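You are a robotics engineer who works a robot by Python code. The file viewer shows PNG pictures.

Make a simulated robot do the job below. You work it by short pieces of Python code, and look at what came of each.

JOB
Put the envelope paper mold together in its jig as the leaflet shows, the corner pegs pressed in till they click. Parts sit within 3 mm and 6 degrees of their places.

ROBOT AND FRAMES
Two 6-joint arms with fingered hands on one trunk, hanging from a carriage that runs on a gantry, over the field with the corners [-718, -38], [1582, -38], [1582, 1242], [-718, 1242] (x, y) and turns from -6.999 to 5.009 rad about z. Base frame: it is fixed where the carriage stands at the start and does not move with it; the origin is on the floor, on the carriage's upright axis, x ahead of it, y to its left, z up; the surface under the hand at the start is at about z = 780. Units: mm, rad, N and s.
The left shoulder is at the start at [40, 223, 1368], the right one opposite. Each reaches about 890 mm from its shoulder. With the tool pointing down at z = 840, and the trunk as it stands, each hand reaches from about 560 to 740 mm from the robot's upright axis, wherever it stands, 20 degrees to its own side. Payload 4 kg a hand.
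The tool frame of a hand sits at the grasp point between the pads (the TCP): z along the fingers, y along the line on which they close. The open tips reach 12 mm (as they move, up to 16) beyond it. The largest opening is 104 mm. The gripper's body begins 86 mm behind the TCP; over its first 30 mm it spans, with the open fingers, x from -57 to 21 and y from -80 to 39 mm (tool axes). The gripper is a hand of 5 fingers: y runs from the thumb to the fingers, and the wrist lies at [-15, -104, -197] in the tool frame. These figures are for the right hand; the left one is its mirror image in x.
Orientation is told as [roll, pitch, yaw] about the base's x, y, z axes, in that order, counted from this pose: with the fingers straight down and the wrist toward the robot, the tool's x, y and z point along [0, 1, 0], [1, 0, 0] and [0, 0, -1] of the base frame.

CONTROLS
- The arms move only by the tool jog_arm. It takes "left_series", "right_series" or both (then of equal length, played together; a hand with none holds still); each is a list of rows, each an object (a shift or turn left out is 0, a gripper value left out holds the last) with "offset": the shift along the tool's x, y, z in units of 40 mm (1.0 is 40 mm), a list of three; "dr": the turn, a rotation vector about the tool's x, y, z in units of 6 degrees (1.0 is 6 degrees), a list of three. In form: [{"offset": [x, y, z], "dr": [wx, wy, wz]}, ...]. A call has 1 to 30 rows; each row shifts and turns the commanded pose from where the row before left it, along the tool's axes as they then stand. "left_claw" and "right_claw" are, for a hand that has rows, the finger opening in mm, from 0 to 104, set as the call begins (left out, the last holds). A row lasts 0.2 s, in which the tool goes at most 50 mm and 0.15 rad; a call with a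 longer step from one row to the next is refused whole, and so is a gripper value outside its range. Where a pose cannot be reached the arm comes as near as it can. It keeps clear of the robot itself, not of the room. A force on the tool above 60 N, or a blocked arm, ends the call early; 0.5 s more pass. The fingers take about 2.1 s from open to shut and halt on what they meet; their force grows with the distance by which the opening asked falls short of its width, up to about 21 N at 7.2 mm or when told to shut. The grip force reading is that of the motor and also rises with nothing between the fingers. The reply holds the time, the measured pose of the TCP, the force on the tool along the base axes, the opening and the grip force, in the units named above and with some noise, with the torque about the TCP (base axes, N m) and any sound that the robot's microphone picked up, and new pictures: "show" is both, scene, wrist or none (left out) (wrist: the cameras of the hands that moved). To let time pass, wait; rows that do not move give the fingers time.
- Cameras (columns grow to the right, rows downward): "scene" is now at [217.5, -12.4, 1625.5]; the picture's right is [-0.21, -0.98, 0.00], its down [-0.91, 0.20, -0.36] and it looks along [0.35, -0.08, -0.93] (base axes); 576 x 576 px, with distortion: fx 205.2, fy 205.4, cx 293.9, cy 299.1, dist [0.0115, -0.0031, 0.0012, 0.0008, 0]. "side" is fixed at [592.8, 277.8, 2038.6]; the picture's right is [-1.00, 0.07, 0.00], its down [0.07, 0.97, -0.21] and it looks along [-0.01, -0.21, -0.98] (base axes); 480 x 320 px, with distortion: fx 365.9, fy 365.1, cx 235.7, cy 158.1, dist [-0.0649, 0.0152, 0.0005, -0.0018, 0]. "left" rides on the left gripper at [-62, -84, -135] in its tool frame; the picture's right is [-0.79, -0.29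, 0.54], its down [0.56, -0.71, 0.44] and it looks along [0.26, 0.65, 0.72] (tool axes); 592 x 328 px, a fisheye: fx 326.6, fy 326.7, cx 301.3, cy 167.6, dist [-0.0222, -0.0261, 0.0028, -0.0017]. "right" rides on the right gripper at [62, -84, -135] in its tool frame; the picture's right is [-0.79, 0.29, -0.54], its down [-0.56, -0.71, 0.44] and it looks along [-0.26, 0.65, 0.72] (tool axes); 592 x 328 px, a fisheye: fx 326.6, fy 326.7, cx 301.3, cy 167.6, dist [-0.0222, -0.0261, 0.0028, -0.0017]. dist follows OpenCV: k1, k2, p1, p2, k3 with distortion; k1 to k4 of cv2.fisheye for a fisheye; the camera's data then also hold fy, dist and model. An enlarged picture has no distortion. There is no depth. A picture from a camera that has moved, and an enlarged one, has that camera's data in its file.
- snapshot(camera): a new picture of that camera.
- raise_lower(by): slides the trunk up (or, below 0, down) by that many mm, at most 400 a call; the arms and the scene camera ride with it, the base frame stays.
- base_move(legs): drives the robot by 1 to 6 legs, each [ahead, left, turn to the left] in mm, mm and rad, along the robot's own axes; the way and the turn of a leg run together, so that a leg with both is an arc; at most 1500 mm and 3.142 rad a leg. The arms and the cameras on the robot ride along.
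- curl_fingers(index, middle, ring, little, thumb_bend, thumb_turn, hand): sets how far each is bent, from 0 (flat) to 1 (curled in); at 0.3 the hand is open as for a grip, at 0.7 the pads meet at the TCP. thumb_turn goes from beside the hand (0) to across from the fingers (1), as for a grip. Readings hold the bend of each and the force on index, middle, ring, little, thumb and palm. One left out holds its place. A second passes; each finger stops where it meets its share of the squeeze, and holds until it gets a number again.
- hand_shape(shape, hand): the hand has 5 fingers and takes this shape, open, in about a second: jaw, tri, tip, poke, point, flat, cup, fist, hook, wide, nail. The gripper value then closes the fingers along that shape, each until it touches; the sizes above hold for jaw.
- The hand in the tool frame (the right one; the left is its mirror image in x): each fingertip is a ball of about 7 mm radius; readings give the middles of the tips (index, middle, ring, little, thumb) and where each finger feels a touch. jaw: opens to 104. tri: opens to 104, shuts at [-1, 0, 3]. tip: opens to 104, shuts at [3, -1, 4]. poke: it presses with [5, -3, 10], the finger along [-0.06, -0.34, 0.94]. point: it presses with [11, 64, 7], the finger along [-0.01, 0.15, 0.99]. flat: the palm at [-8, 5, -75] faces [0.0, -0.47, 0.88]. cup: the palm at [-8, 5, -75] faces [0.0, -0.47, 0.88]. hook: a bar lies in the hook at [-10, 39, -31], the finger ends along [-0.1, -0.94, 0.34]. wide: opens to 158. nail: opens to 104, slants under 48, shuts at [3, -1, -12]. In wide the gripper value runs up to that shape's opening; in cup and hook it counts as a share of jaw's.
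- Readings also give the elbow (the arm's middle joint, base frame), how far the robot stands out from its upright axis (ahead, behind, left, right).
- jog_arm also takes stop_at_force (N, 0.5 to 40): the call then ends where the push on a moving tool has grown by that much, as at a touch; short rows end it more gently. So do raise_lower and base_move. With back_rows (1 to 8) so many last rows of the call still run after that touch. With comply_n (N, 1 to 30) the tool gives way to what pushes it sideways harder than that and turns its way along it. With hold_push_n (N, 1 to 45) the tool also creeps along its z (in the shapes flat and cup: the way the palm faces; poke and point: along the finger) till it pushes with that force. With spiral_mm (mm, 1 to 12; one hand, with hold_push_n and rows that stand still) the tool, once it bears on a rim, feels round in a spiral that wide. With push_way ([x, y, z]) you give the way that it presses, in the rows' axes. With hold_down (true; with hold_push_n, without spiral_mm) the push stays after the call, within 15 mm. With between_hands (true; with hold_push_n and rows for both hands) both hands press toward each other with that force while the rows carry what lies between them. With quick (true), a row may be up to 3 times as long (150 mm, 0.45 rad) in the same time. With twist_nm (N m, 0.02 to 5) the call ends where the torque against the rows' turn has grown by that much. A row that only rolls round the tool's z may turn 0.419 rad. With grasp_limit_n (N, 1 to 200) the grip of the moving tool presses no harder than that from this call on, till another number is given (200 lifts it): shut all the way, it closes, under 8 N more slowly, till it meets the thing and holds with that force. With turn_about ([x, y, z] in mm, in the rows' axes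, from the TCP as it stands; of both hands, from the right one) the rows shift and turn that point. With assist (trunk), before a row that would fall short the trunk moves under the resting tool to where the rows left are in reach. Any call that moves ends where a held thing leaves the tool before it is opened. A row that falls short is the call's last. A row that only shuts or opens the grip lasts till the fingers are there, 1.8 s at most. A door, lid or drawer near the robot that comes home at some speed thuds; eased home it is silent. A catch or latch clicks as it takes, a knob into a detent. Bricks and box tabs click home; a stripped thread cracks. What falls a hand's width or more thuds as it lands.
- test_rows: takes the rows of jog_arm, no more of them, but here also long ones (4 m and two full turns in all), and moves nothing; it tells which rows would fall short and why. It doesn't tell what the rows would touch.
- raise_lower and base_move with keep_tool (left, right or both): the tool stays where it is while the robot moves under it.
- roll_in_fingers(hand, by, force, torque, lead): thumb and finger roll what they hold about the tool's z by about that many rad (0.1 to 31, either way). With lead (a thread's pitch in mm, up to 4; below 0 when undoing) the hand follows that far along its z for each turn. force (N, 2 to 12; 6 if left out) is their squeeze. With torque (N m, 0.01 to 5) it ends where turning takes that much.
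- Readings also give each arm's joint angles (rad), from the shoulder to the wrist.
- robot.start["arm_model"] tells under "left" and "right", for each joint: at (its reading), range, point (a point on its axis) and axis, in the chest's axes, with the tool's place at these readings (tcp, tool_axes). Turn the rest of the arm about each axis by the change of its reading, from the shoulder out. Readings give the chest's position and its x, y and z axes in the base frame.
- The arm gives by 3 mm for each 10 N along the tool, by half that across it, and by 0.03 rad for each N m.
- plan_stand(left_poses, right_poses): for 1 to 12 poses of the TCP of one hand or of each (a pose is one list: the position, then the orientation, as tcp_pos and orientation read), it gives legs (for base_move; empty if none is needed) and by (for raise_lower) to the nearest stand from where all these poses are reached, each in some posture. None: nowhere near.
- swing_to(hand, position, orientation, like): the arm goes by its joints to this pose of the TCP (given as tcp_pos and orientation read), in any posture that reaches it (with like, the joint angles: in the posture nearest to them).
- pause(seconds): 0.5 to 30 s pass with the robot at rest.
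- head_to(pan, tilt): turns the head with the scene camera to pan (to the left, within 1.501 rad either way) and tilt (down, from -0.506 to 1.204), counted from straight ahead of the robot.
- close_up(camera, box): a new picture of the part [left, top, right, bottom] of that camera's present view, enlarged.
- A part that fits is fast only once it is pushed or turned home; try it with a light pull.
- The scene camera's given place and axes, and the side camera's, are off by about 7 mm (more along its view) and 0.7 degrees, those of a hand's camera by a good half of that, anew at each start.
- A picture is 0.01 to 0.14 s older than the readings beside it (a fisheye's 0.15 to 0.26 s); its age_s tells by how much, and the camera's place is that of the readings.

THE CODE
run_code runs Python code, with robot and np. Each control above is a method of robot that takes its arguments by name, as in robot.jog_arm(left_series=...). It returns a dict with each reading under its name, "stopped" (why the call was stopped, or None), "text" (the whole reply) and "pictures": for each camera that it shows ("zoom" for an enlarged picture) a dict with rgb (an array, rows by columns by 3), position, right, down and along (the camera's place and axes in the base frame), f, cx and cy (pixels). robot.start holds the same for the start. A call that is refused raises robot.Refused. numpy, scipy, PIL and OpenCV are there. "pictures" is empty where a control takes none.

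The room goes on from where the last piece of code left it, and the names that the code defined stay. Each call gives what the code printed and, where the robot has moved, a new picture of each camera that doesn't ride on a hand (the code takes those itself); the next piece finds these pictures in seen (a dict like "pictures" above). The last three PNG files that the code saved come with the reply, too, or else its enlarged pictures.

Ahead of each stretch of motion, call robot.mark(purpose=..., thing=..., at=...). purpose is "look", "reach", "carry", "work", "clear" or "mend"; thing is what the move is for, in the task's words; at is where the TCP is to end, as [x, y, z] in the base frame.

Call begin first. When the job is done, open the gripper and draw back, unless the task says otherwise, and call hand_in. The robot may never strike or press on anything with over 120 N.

Request:
begin()

```text
The code runs in /workdir/runs/start0.
time_s: 0.0
left_tcp_pos: [519.7, 217.3, 1111.4]
left_orientation: [-0.002, 0.0, 0.0]
left_force: [-0.1, -1.0, -0.2]
left_wrist_torque: [-0.01, 0.02, 0.05]
left_grip_width: 103.4
left_gripper_force: 0.1
left_shape: jaw
left_bend: [0.3, 0.3, 0.3, 0.3, 0.3, 0.98]
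left_finger forces: [0.0, 0.0, 0.0, 0.1, 0.0, 0.1]
left_fingertips: [[-11.4, 58.3, 3.5], [9.9, 59.2, 3.5], [30.4, 58.9, 0.0], [55.5, 55.1, -18.0], [0.0, -59.4, 1.5]]
left_joint angles: [0.464, 0.314, 0.0, 2.046, -2.822, 1.84, -2.995]
left_elbow: [211.9, 328.4, 1089.4]
right_tcp_pos: [479.4, -198.5, 1086.5]
right_orientation: [0.005, 0.0, 0.003]
right_force: [-0.1, 0.4, -0.4]
right_wrist_torque: [0.02, -0.01, -0.02]
right_grip_width: 103.8
right_gripper_force: 0.0
right_shape: jaw
right_bend: [0.3, 0.3, 0.3, 0.3, 0.3, 0.98]
right_finger forces: [0.1, 0.0, 0.1, 0.0, 0.1, 0.0]
right_fingertips: [[11.6, 57.6, 2.5], [-9.2, 59.0, 4.3], [-31.2, 59.4, -0.6], [-55.3, 55.2, -17.8], [-0.1, -59.3, 2.8]]
right_joint angles: [0.326, 0.283, 0.0, 2.183, -2.861, 1.841, -2.974]
right_elbow: [173.1, -319.1, 1063.0]
trunk travel left (down, up): [-621.0, 179.0]
robot x, y, heading: [1.0, -0.6, -0.005]
stands out: [596.0, 94.0, 392.0, 381.0]
chest position: [0.4, 0.2, 1367.4]
chest axes: [[1.0, 0.0, 0.0], [0.0, 1.0, 0.0], [0.0, 0.0, 1.0]]
head pan, tilt: [-0.211, 1.201]
at 0 s; pictures: scene, side
```

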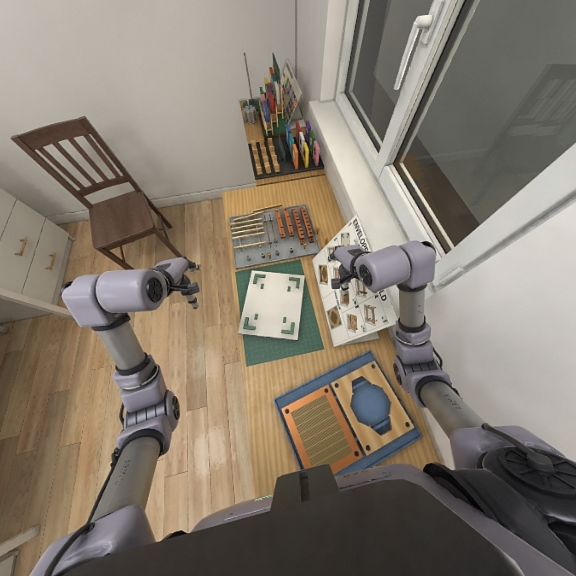

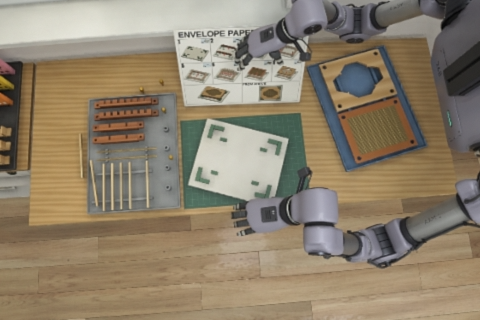

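```python
from PIL import Image
import cv2, json
print(robot.start.keys())
for k,v in robot.start['pictures'].items():
    print(k,{a:(b if a!='rgb' else b.shape) for a,b in v.items()})
print(robot.start['arm_model'])
def save(p,name):
    Image.fromarray(p['rgb']).save(name)
z=robot.close_up(camera='side',box=[170,20,320,120]); p=z['pictures']['zoom']; print({a:(b if a!='rgb' else b.shape) for a,b in p.items()}); save(p,'a.png')
z=robot.close_up(camera='side',box=[70,70,200,220]); save(z['pictures']['zoom'],'b.png')
z=robot.close_up(camera='scene',box=[300,210,410,350]); save(z['pictures']['zoom'],'c.png')
```

```text
dict_keys(['stopped', 'text', 'time_s', 'left_tcp_pos', 'left_orientation', 'left_force', 'left_wrist_torque', 'left_grip_width', 'left_gripper_force', 'left_shape', 'left_bend', 'left_finger forces', 'left_fingertips', 'left_joint angles', 'left_elbow', 'right_tcp_pos', 'right_orientation', 'right_force', 'right_wrist_torque', 'right_grip_width', 'right_gripper_force', 'right_shape', 'right_bend', 'right_finger forces', 'right_fingertips', 'right_joint angles', 'right_elbow', 'trunk travel left (down, up)', 'robot x, y, heading', 'stands out', 'chest position', 'chest axes', 'head pan, tilt', 'pictures', 'arm_model'])
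scene {'position': array([ 217.5,  -12.4, 1625.5]), 'right': array([-0.2103, -0.9776,  0.    ]), 'down': array([-0.9113,  0.1961, -0.3621]), 'along': array([ 0.354 , -0.0762, -0.9321]), 'f': 205.2, 'cx': 293.9, 'cy': 299.1, 'fy': 205.4, 'dist': array([ 0.0115, -0.0031,  0.0012,  0.0008,  0.    ]), 'model': 'radial', 'age_s': 0.028, 'rgb': (576, 576, 3)}
right {'position': array([ 395.4, -135.9, 1223.6]), 'right': array([ 0.2899, -0.7903,  0.5398]), 'down': array([-0.705 , -0.5577, -0.438 ]), 'along': array([ 0.6472, -0.2536, -0.7188]), 'f': 326.6, 'cx': 301.3, 'cy': 167.6, 'fy': 326.7, 'dist': array([-0.0222, -0.0261,  0.0028, -0.0017]), 'model': 'fisheye', 'age_s': 0.229, 'rgb': (328, 592, 3)}
left {'position': array([ 437.2,  156. , 1247.2]), 'right': array([-0.2894, -0.789 , -0.542 ]), 'down': array([-0.7056,  0.5584, -0.4362]), 'along': array([ 0.6469,  0.2561, -0.7184]), 'f': 326.6, 'cx': 301.3, 'cy': 167.6, 'fy': 326.7, 'dist': array([-0.0222, -0.0261,  0.0028, -0.0017]), 'model': 'fisheye', 'age_s': 0.164, 'rgb': (328, 592, 3)}
side {'position': array([ 592.8,  277.8, 2038.6]), 'right': array([-0.9977,  0.0677,  0.    ]), 'down': array([ 0.0661,  0.9747, -0.2136]), 'along': array([-0.0145, -0.2132, -0.9769]), 'f': 365.9, 'cx': 235.7, 'cy': 158.1, 'fy': 365.1, 'dist': array([-0.0649,  0.0152,  0.0005, -0.0018,  0.    ]), 'model': 'radial', 'age_s': 0.096, 'rgb': (320, 480, 3)}
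{'left': {'at': [0.46338, 0.31346, 0.0, 2.045, -2.82167, 1.83993, -2.99498], 'range': [[-1.15192, 2.96706], [-0.40143, 2.56563], [0.0, 0.0], [0.03491, 2.51327], [-2.86234, 2.86234], [-2.00713, 2.00713], [-3.00197, 3.00197]], 'point': [[40.0, 152.4, 0.0], [40.0, 223.0, 0.0], [83.9, 254.8, -87.8], [213.4, 329.1, -279.3], [296.7, 323.5, -218.3], [415.8, 232.0, -58.7], [448.9, 232.0, -102.6]], 'axis': [[0.0, -1.0, 0.0], [0.8945, 0.0, 0.447], [0.0, 0.0, 0.0], [0.1378, -0.9513, -0.2758], [-0.6017, 0.1408, -0.7862], [0.1166, 0.9893, 0.0879], [-0.6018, 0.0, 0.7987]], 'slides': [False, False, False, False, False, False, False], 'tcp': [520.2, 217.0, -255.9], 'tool_axes': [[0.0, 1.0, 0.0], [1.0, 0.0, -0.0001], [-0.0001, 0.0, -1.0]]}, 'right': {'at': [0.32707, 0.28222, 0.0, 2.18358, -2.86007, 1.84185, -2.97369], 'range': [[-1.15192, 2.96706], [-0.40143, 2.56563], [0.0, 0.0], [0.03491, 2.51327], [-2.86234, 2.86234], [-2.00713, 2.00713], [-3.00197, 3.00197]], 'point': [[40.0, -152.3, 0.0], [40.0, -223.0, 0.0], [71.9, -251.7, -93.9], [174.9, -318.8, -303.2], [258.0, -309.9, -242.5], [375.0, -214.5, -83.5], [408.1, -214.4, -127.5]], 'axis': [[0.0, -1.0, 0.0], [-0.947, 0.0, -0.3213], [0.0, 0.0, 0.0], [-0.0895, -0.9605, 0.2637], [0.5972, 0.1601, 0.786], [-0.1355, 0.9859, -0.0979], [0.6018, 0.0034, -0.7986]], 'slides': [False, False, False, False, False, False, False], 'tcp': [479.4, -198.8, -280.7], 'tool_axes': [[-0.0021, 1.0, 0.0027], [1.0, 0.0021, 0.0], [0.0, 0.0027, -1.0]]}}
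{'position': array([ 592.8,  277.8, 2038.6]), 'right': array([-0.9977,  0.0677,  0.    ]), 'down': array([ 0.0661,  0.9747, -0.2136]), 'along': array([-0.0145, -0.2132, -0.9769]), 'f': 1146.4, 'cx': 209.7, 'cy': 439.7, 'age_s': 0.096, 'rgb': (320, 480, 3)}
at 0 s; pictures: a.png, b.png, c.png
```

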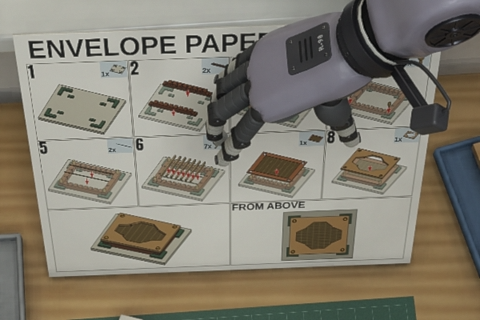

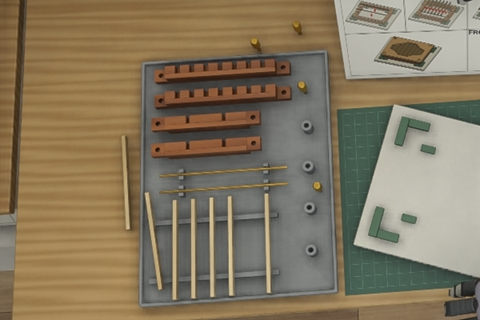

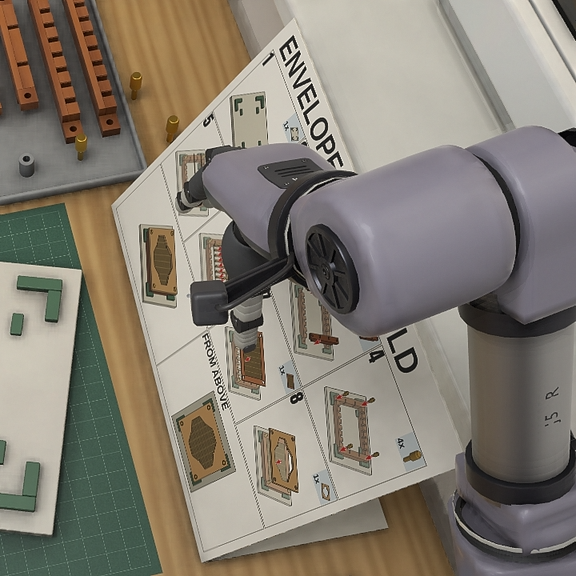

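```python
def zoom(cam,box,name=None):
    z=robot.close_up(camera=cam,box=box); p=z['pictures']['zoom']
    if name: save(p,name)
    return p
def up(p,s): 
    return cv2.resize(p['rgb'],None,fx=s,fy=s,interpolation=cv2.INTER_CUBIC)
def mosaic(ims,cols):
    h=max(i.shape[0] for i in ims); w=max(i.shape[1] for i in ims)
    rows=(len(ims)+cols-1)//cols
    M=np.zeros((rows*h,cols*w,3),np.uint8)
    for k,i in enumerate(ims):
        r,c=divmod(k,cols); M[r*h:r*h+i.shape[0],c*w:c*w+i.shape[1]]=i
    return M
ims=[up(zoom('side',b),1.5) for b in ([175,30,245,77],[238,30,308,77],[175,60,245,107],[238,60,308,107])]
Image.fromarray(mosaic(ims,2)).save('a.png')
ims=[zoom('scene',b)['rgb'] for b in ([320,220,370,270],[320,255,370,305],[325,295,375,345],[350,275,400,325])]
Image.fromarray(mosaic([np.rot90(i) for i in ims],2)).save('b.png')
r=robot.snapshot(camera='right'); Image.fromarray(up(r['pictures']['right'],2)).save('c.png')
```

```text
at 0 s; pictures: a.png, b.png, c.png
```

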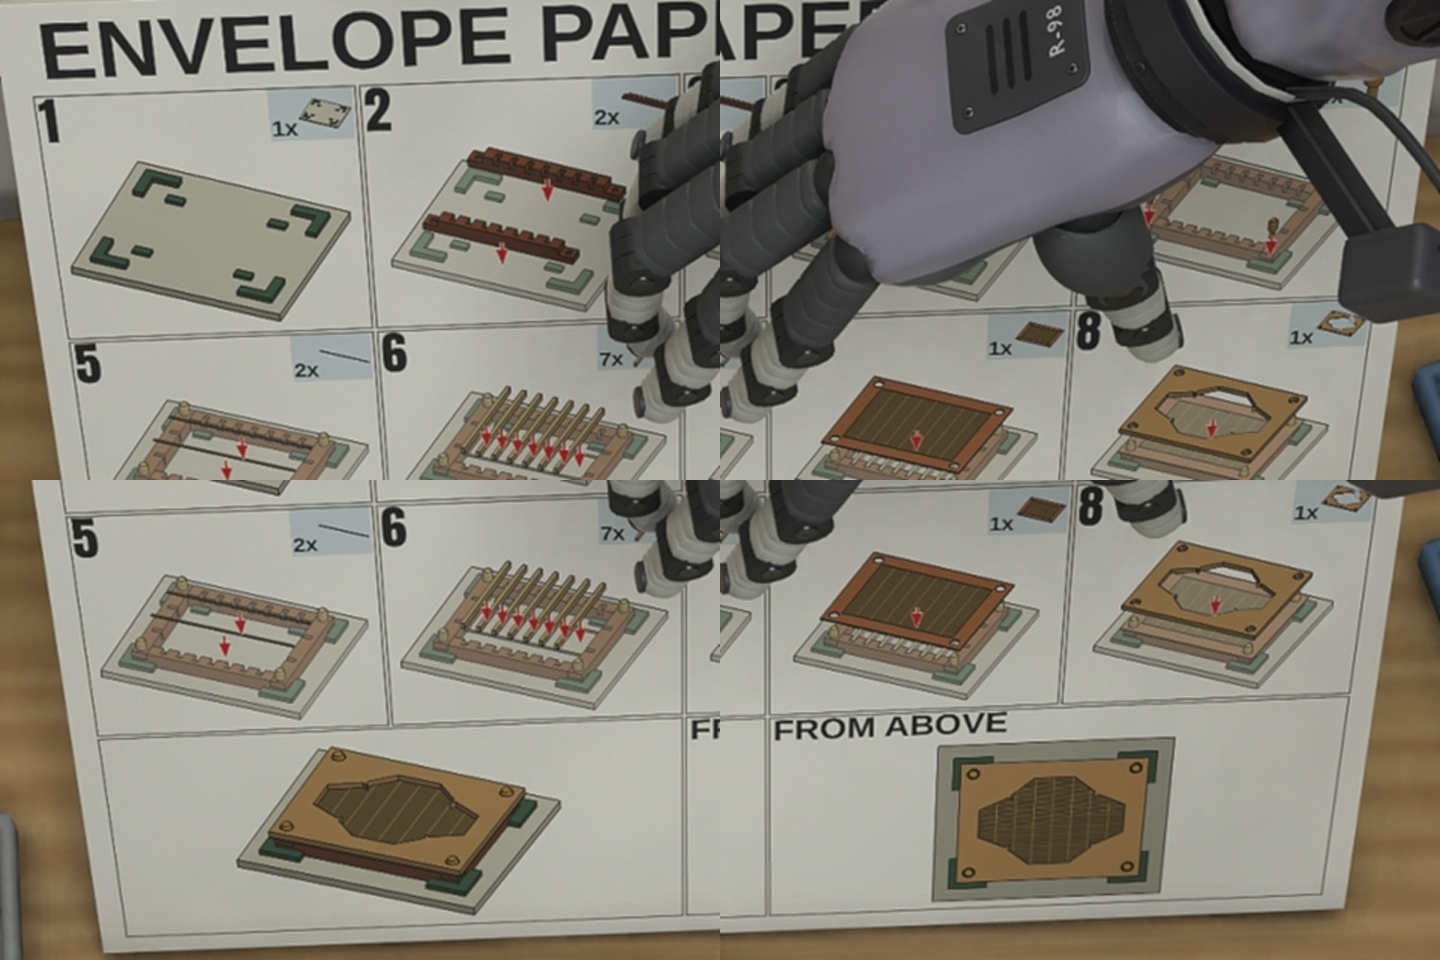

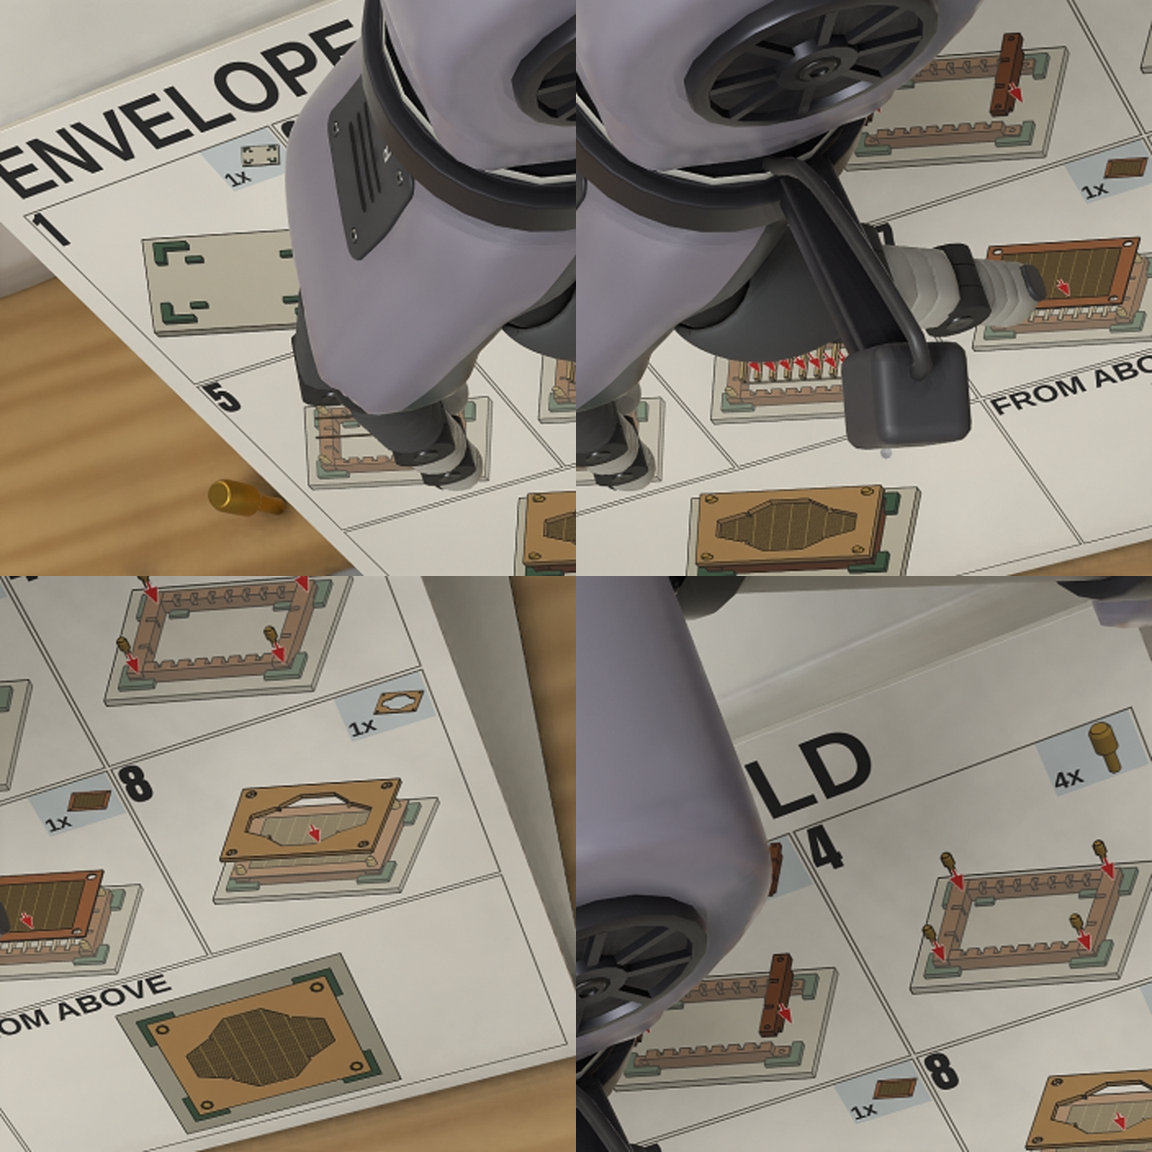

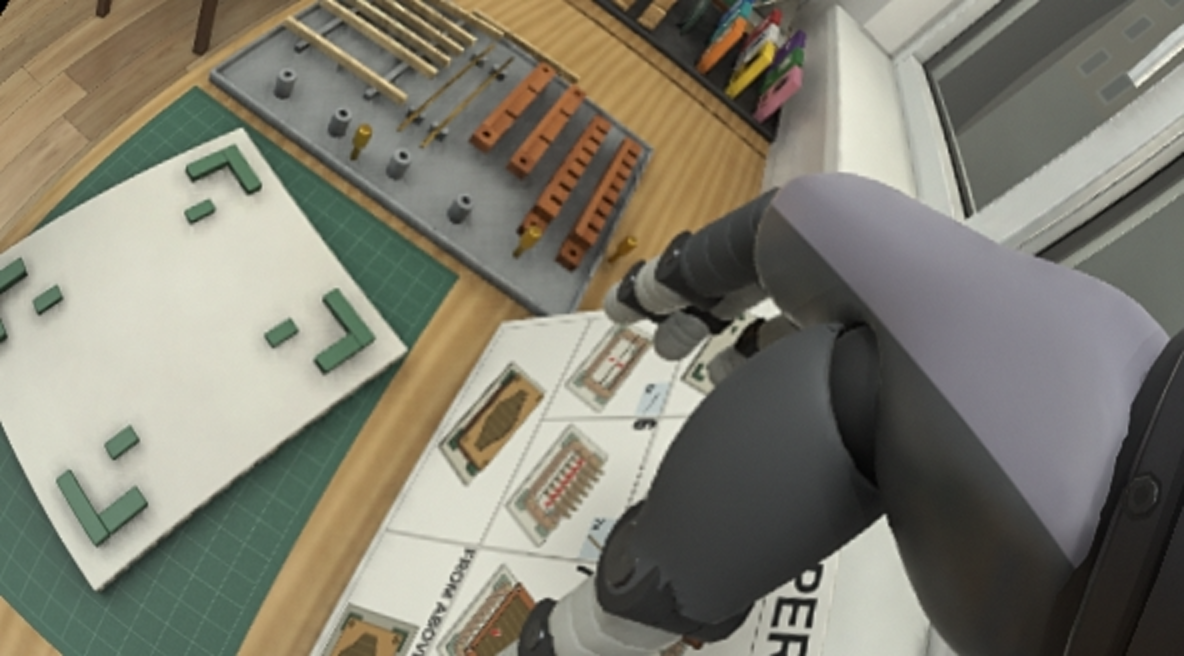

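```python
ims=[up(zoom('side',b),1.5) for b in ([85,88,165,141],[120,72,200,125],[75,125,155,178],[85,165,165,218],[130,120,210,173],[130,165,210,218])]
Image.fromarray(mosaic(ims,2)).save('a.png')
ims=[zoom('scene',b)['rgb'] for b in ([225,200,275,250],[268,198,318,248],[230,228,280,278],[285,215,345,275])]
Image.fromarray(mosaic(ims,2)).save('b.png')
ims=[up(zoom('right',b),1.3) for b in ([220,10,340,76],[220,70,340,136],[130,0,250,66],[120,30,240,96])]
Image.fromarray(mosaic(ims,2)).save('c.png')
```

```text
at 0 s; pictures: a.png, b.png, c.png
```

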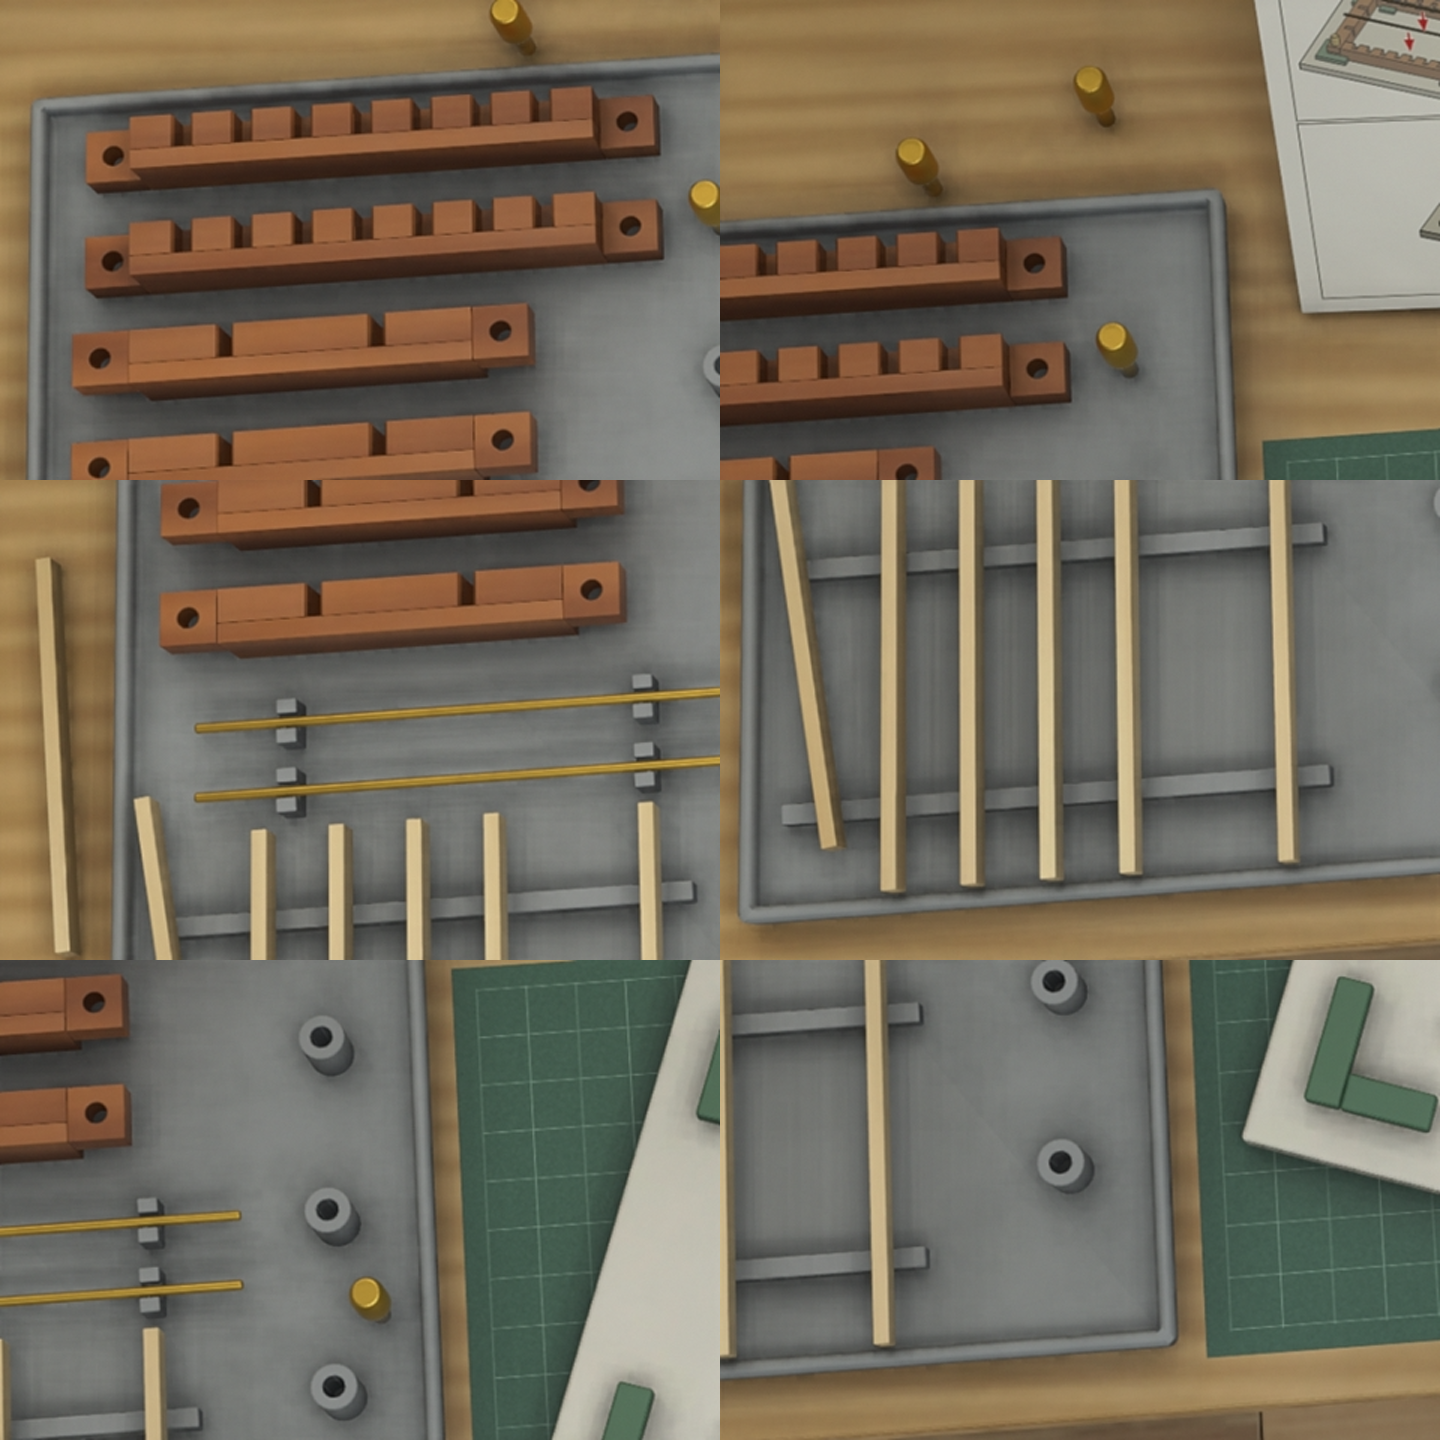

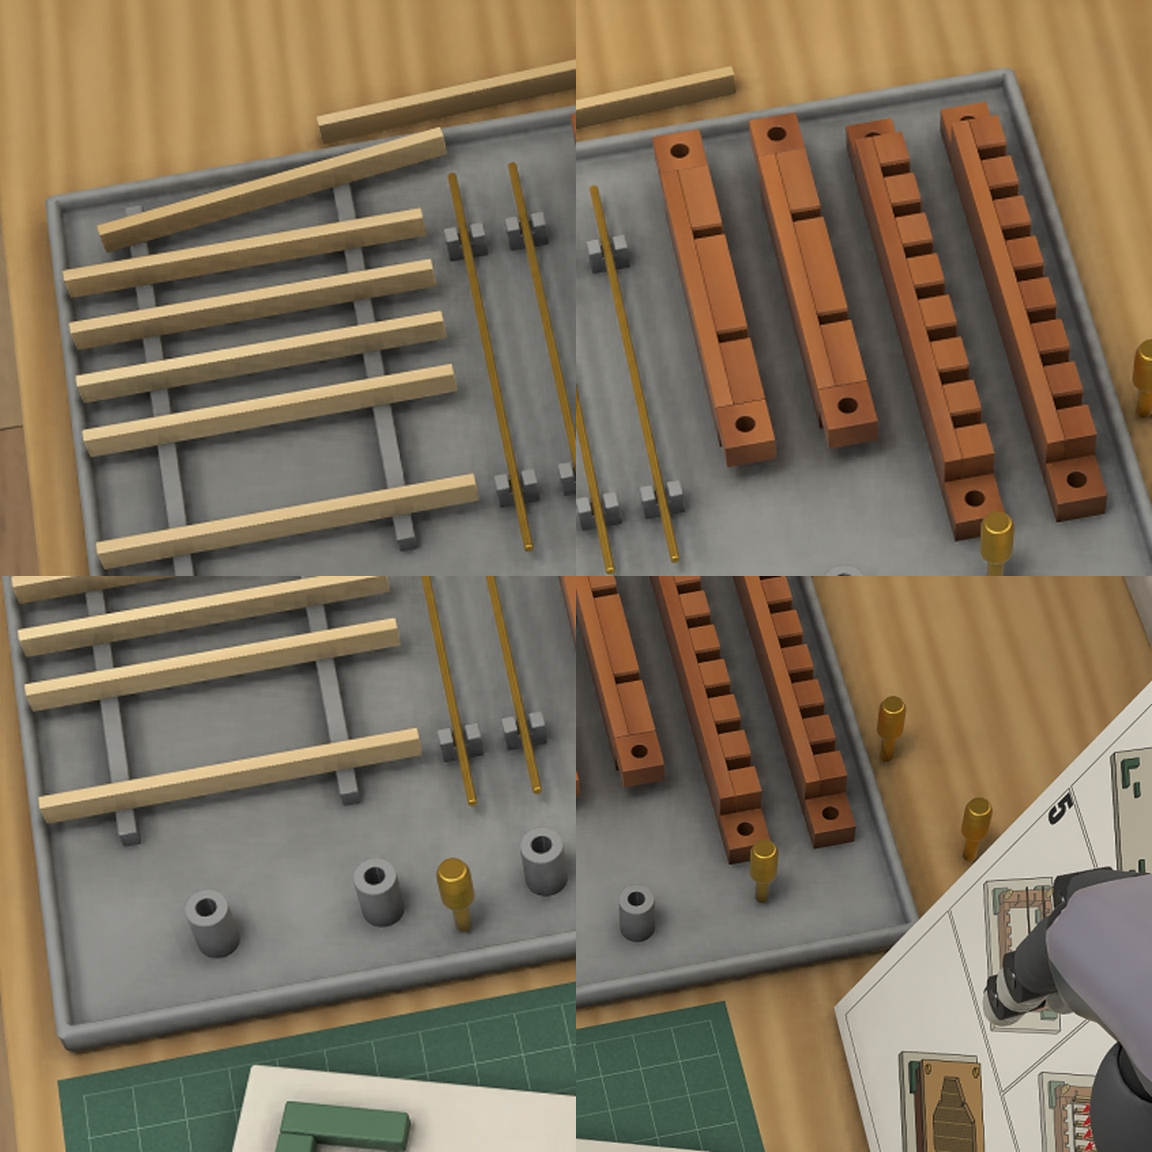

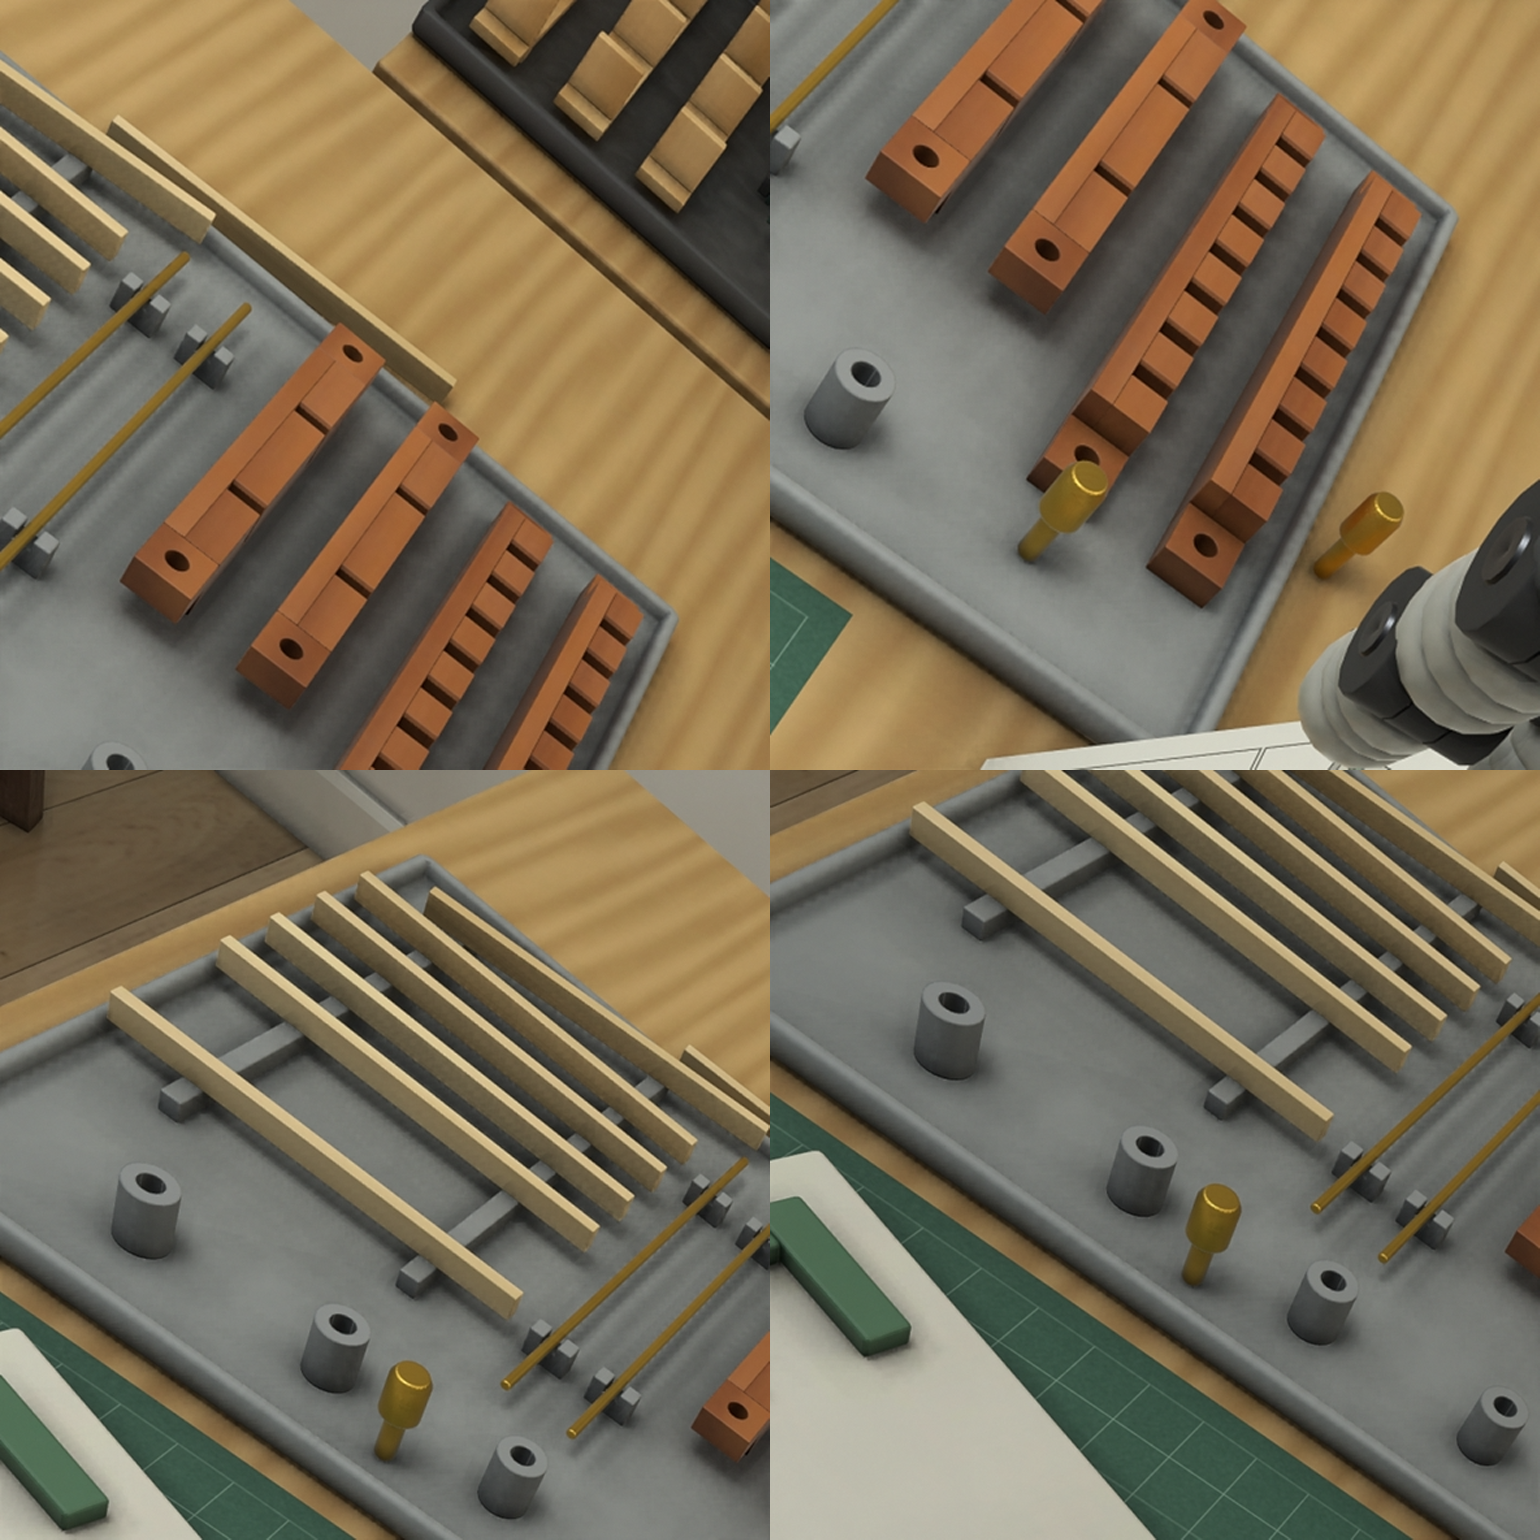

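```python
ims=[up(zoom('side',b),1.5) for b in ([180,112,260,165],[220,122,300,175],[180,150,260,203],[215,160,295,213],[310,45,400,105],[330,100,420,165])]
Image.fromarray(mosaic(ims,2)).save('a.png')
ims=[zoom('scene',b)['rgb'] for b in ([235,262,315,342],[275,385,370,480],[325,355,420,450],[275,385,325,435])]
Image.fromarray(mosaic(ims,2)).save('b.png')
r=robot.snapshot(camera='left'); Image.fromarray(up(r['pictures']['left'],2)).save('c.png')
```

```text
at 0 s; pictures: a.png, b.png, c.png
```

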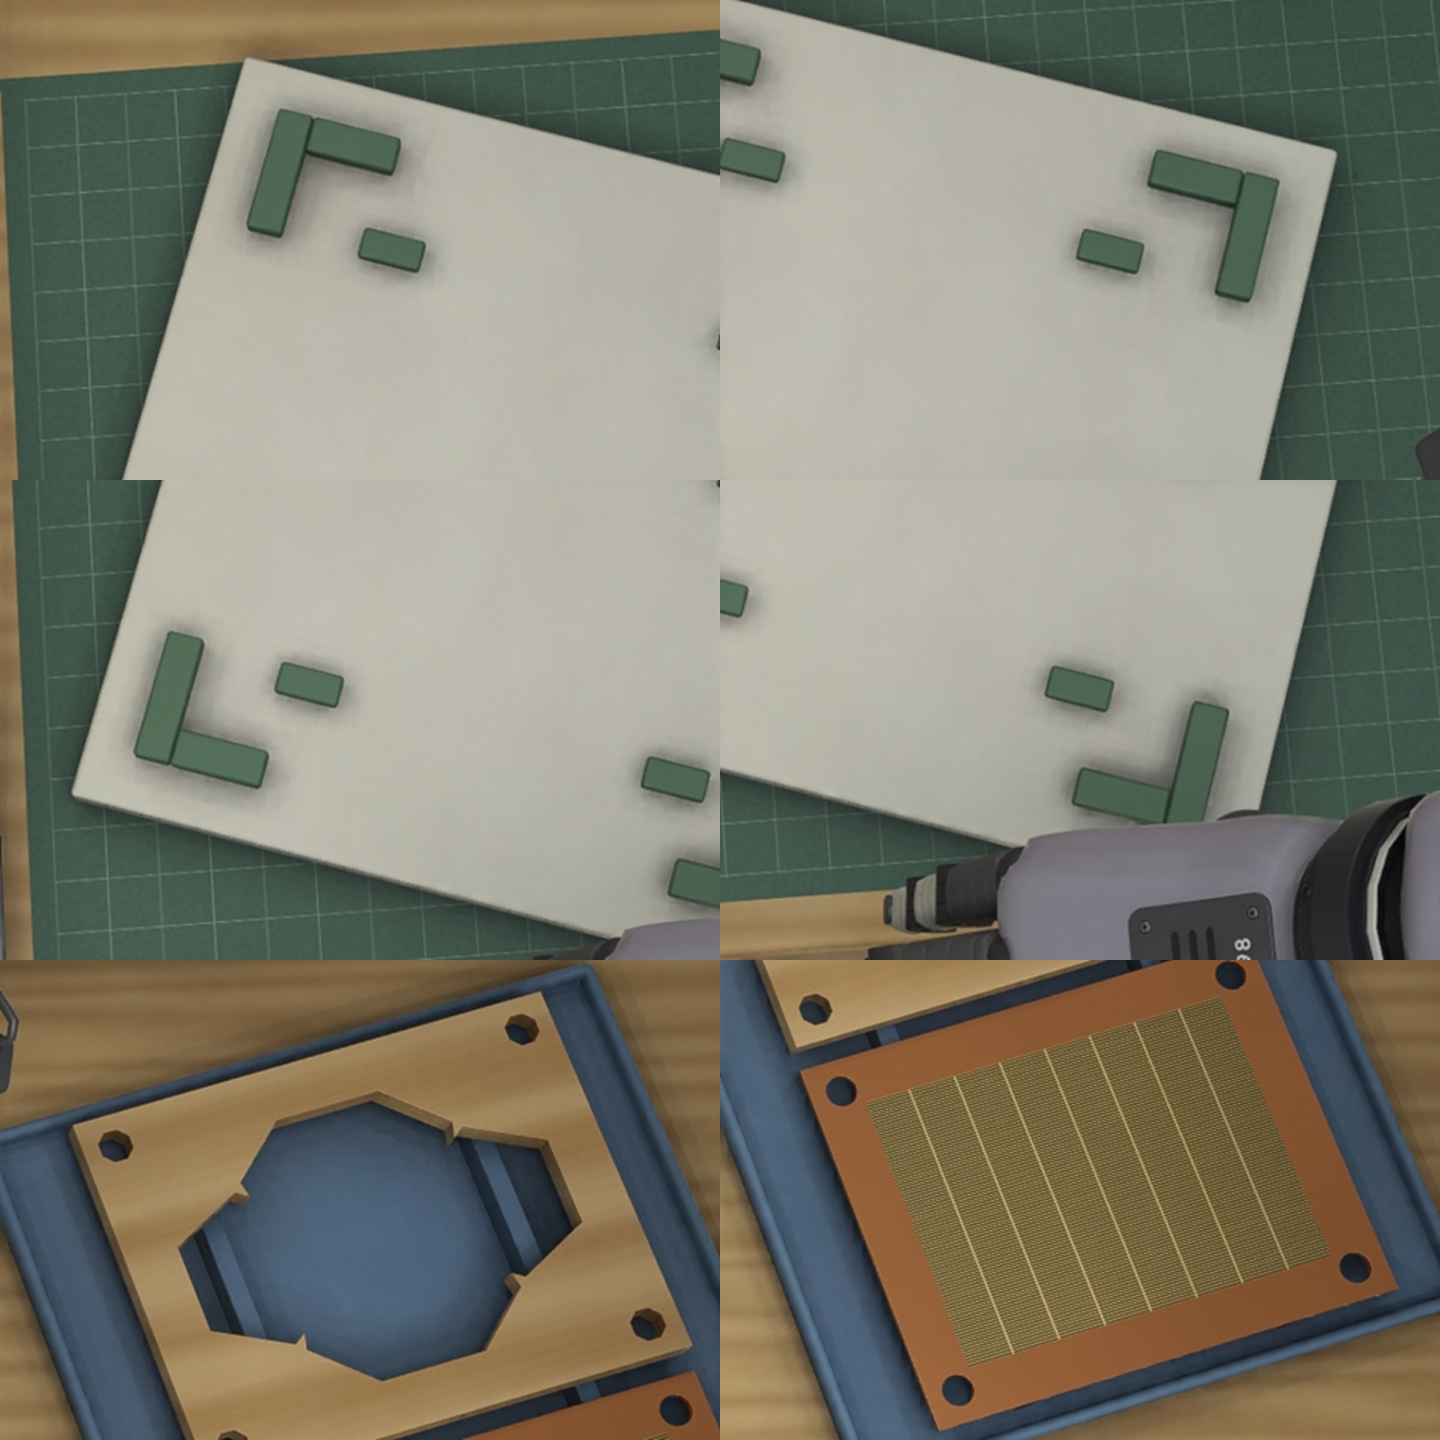

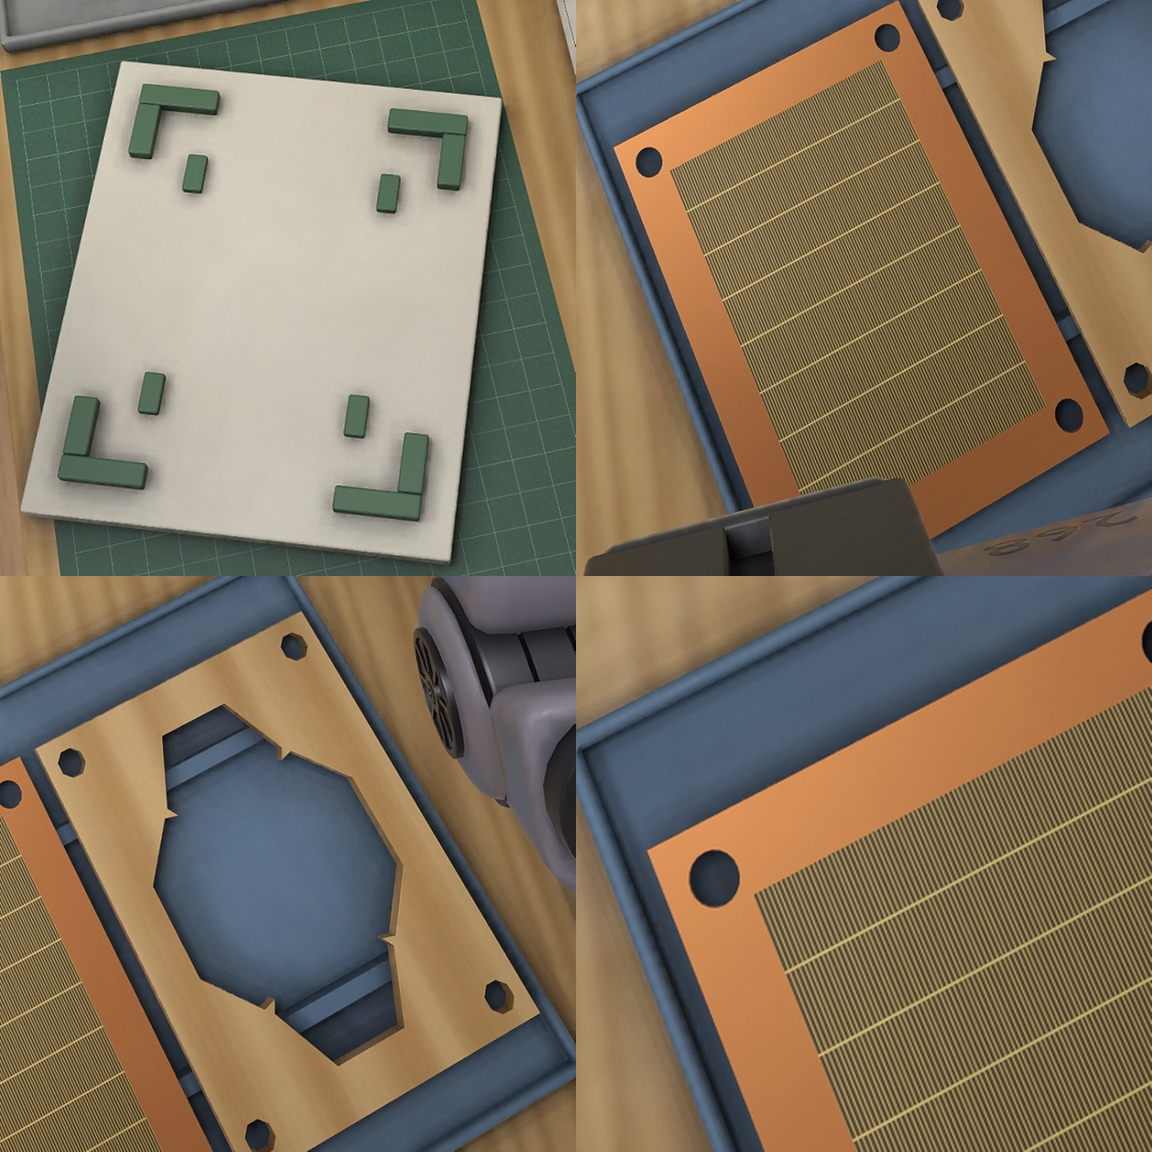

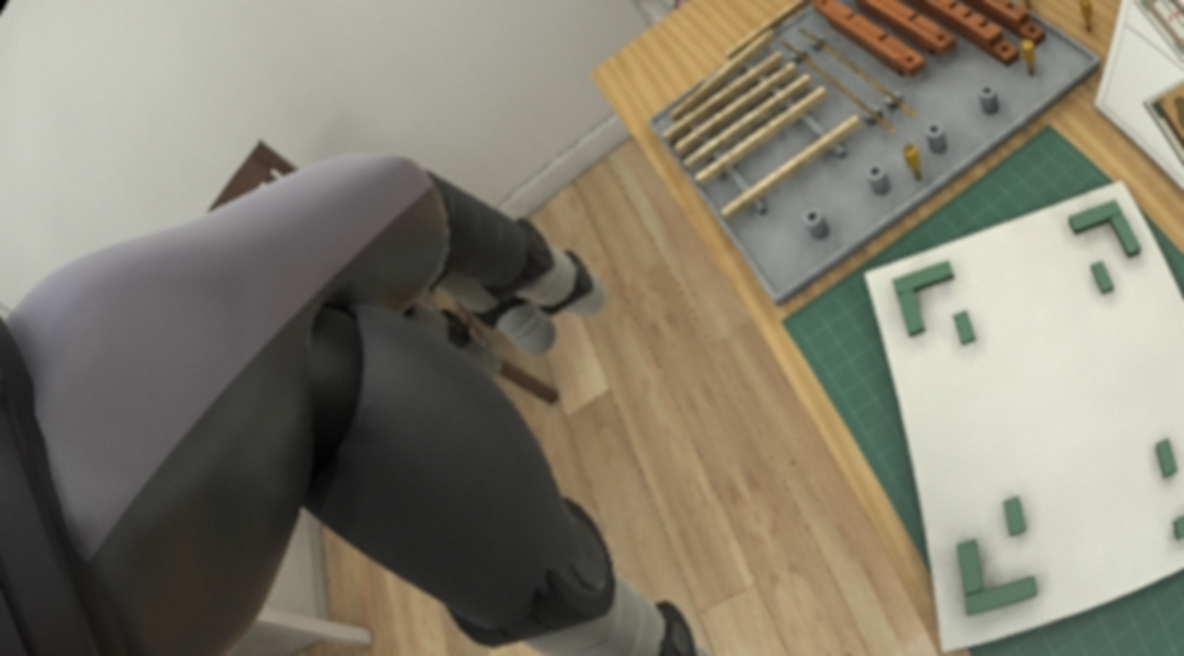

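```python
import time
rs=[robot.close_up(camera='right',box=[220,70,340,136]) for i in range(12)]
print(rs[0].keys()); print(rs[0]['text'])
for k in ['position','right','along']:
    a=np.array([r['pictures']['zoom'][k] for r in rs]); print(k,a.mean(0),a.std(0))
print({a:(b if a!='rgb' else b.shape) for a,b in rs[0]['pictures']['zoom'].items()})
d=rs[0]['pictures']['zoom']['rgb'].astype(float)-rs[1]['pictures']['zoom']['rgb']; print(d.std())
rs=[robot.snapshot(camera='scene') for i in range(6)]
print(rs[0].keys()); print(rs[0]['text'])
for k in ['position','right','along']:
    a=np.array([r['pictures']['scene'][k] for r in rs]); print(k,a.mean(0),a.std(0))
print([m for m in dir(robot) if not m.startswith('_')])
```

```text
dict_keys(['stopped', 'text', '4.69 times; it has an f, cx and cy of its own', 'pictures'])
4.69 times; it has an f, cx and cy of its own
position [ 395.4 -135.9 1223.6] [5.68434189e-14 2.84217094e-14 2.27373675e-13]
right [ 0.2899 -0.7903  0.5398] [5.55111512e-17 1.11022302e-16 1.11022302e-16]
along [ 0.6472 -0.2536 -0.7188] [1.11022302e-16 0.00000000e+00 0.00000000e+00]
{'position': array([ 395.4, -135.9, 1223.6]), 'right': array([ 0.2899, -0.7903,  0.5398]), 'down': array([-0.705 , -0.5577, -0.438 ]), 'along': array([ 0.6472, -0.2536, -0.7188]), 'f': 1531.9, 'cx': 403.6, 'cy': 612.7, 'age_s': 0.229, 'rgb': (592, 592, 3)}
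1.2147082797915063
dict_keys(['stopped', 'text', 'taken', 'pictures'])
taken
position [ 217.5  -12.4 1625.5] [0. 0. 0.]
right [-0.2103 -0.9776  0.    ] [2.77555756e-17 1.11022302e-16 0.00000000e+00]
along [ 0.354  -0.0762 -0.9321] [5.55111512e-17 0.00000000e+00 0.00000000e+00]
['Refused', 'start']
at 0 s; pictures: 048_zoom.png, 049_zoom.png, 050_zoom.png
```

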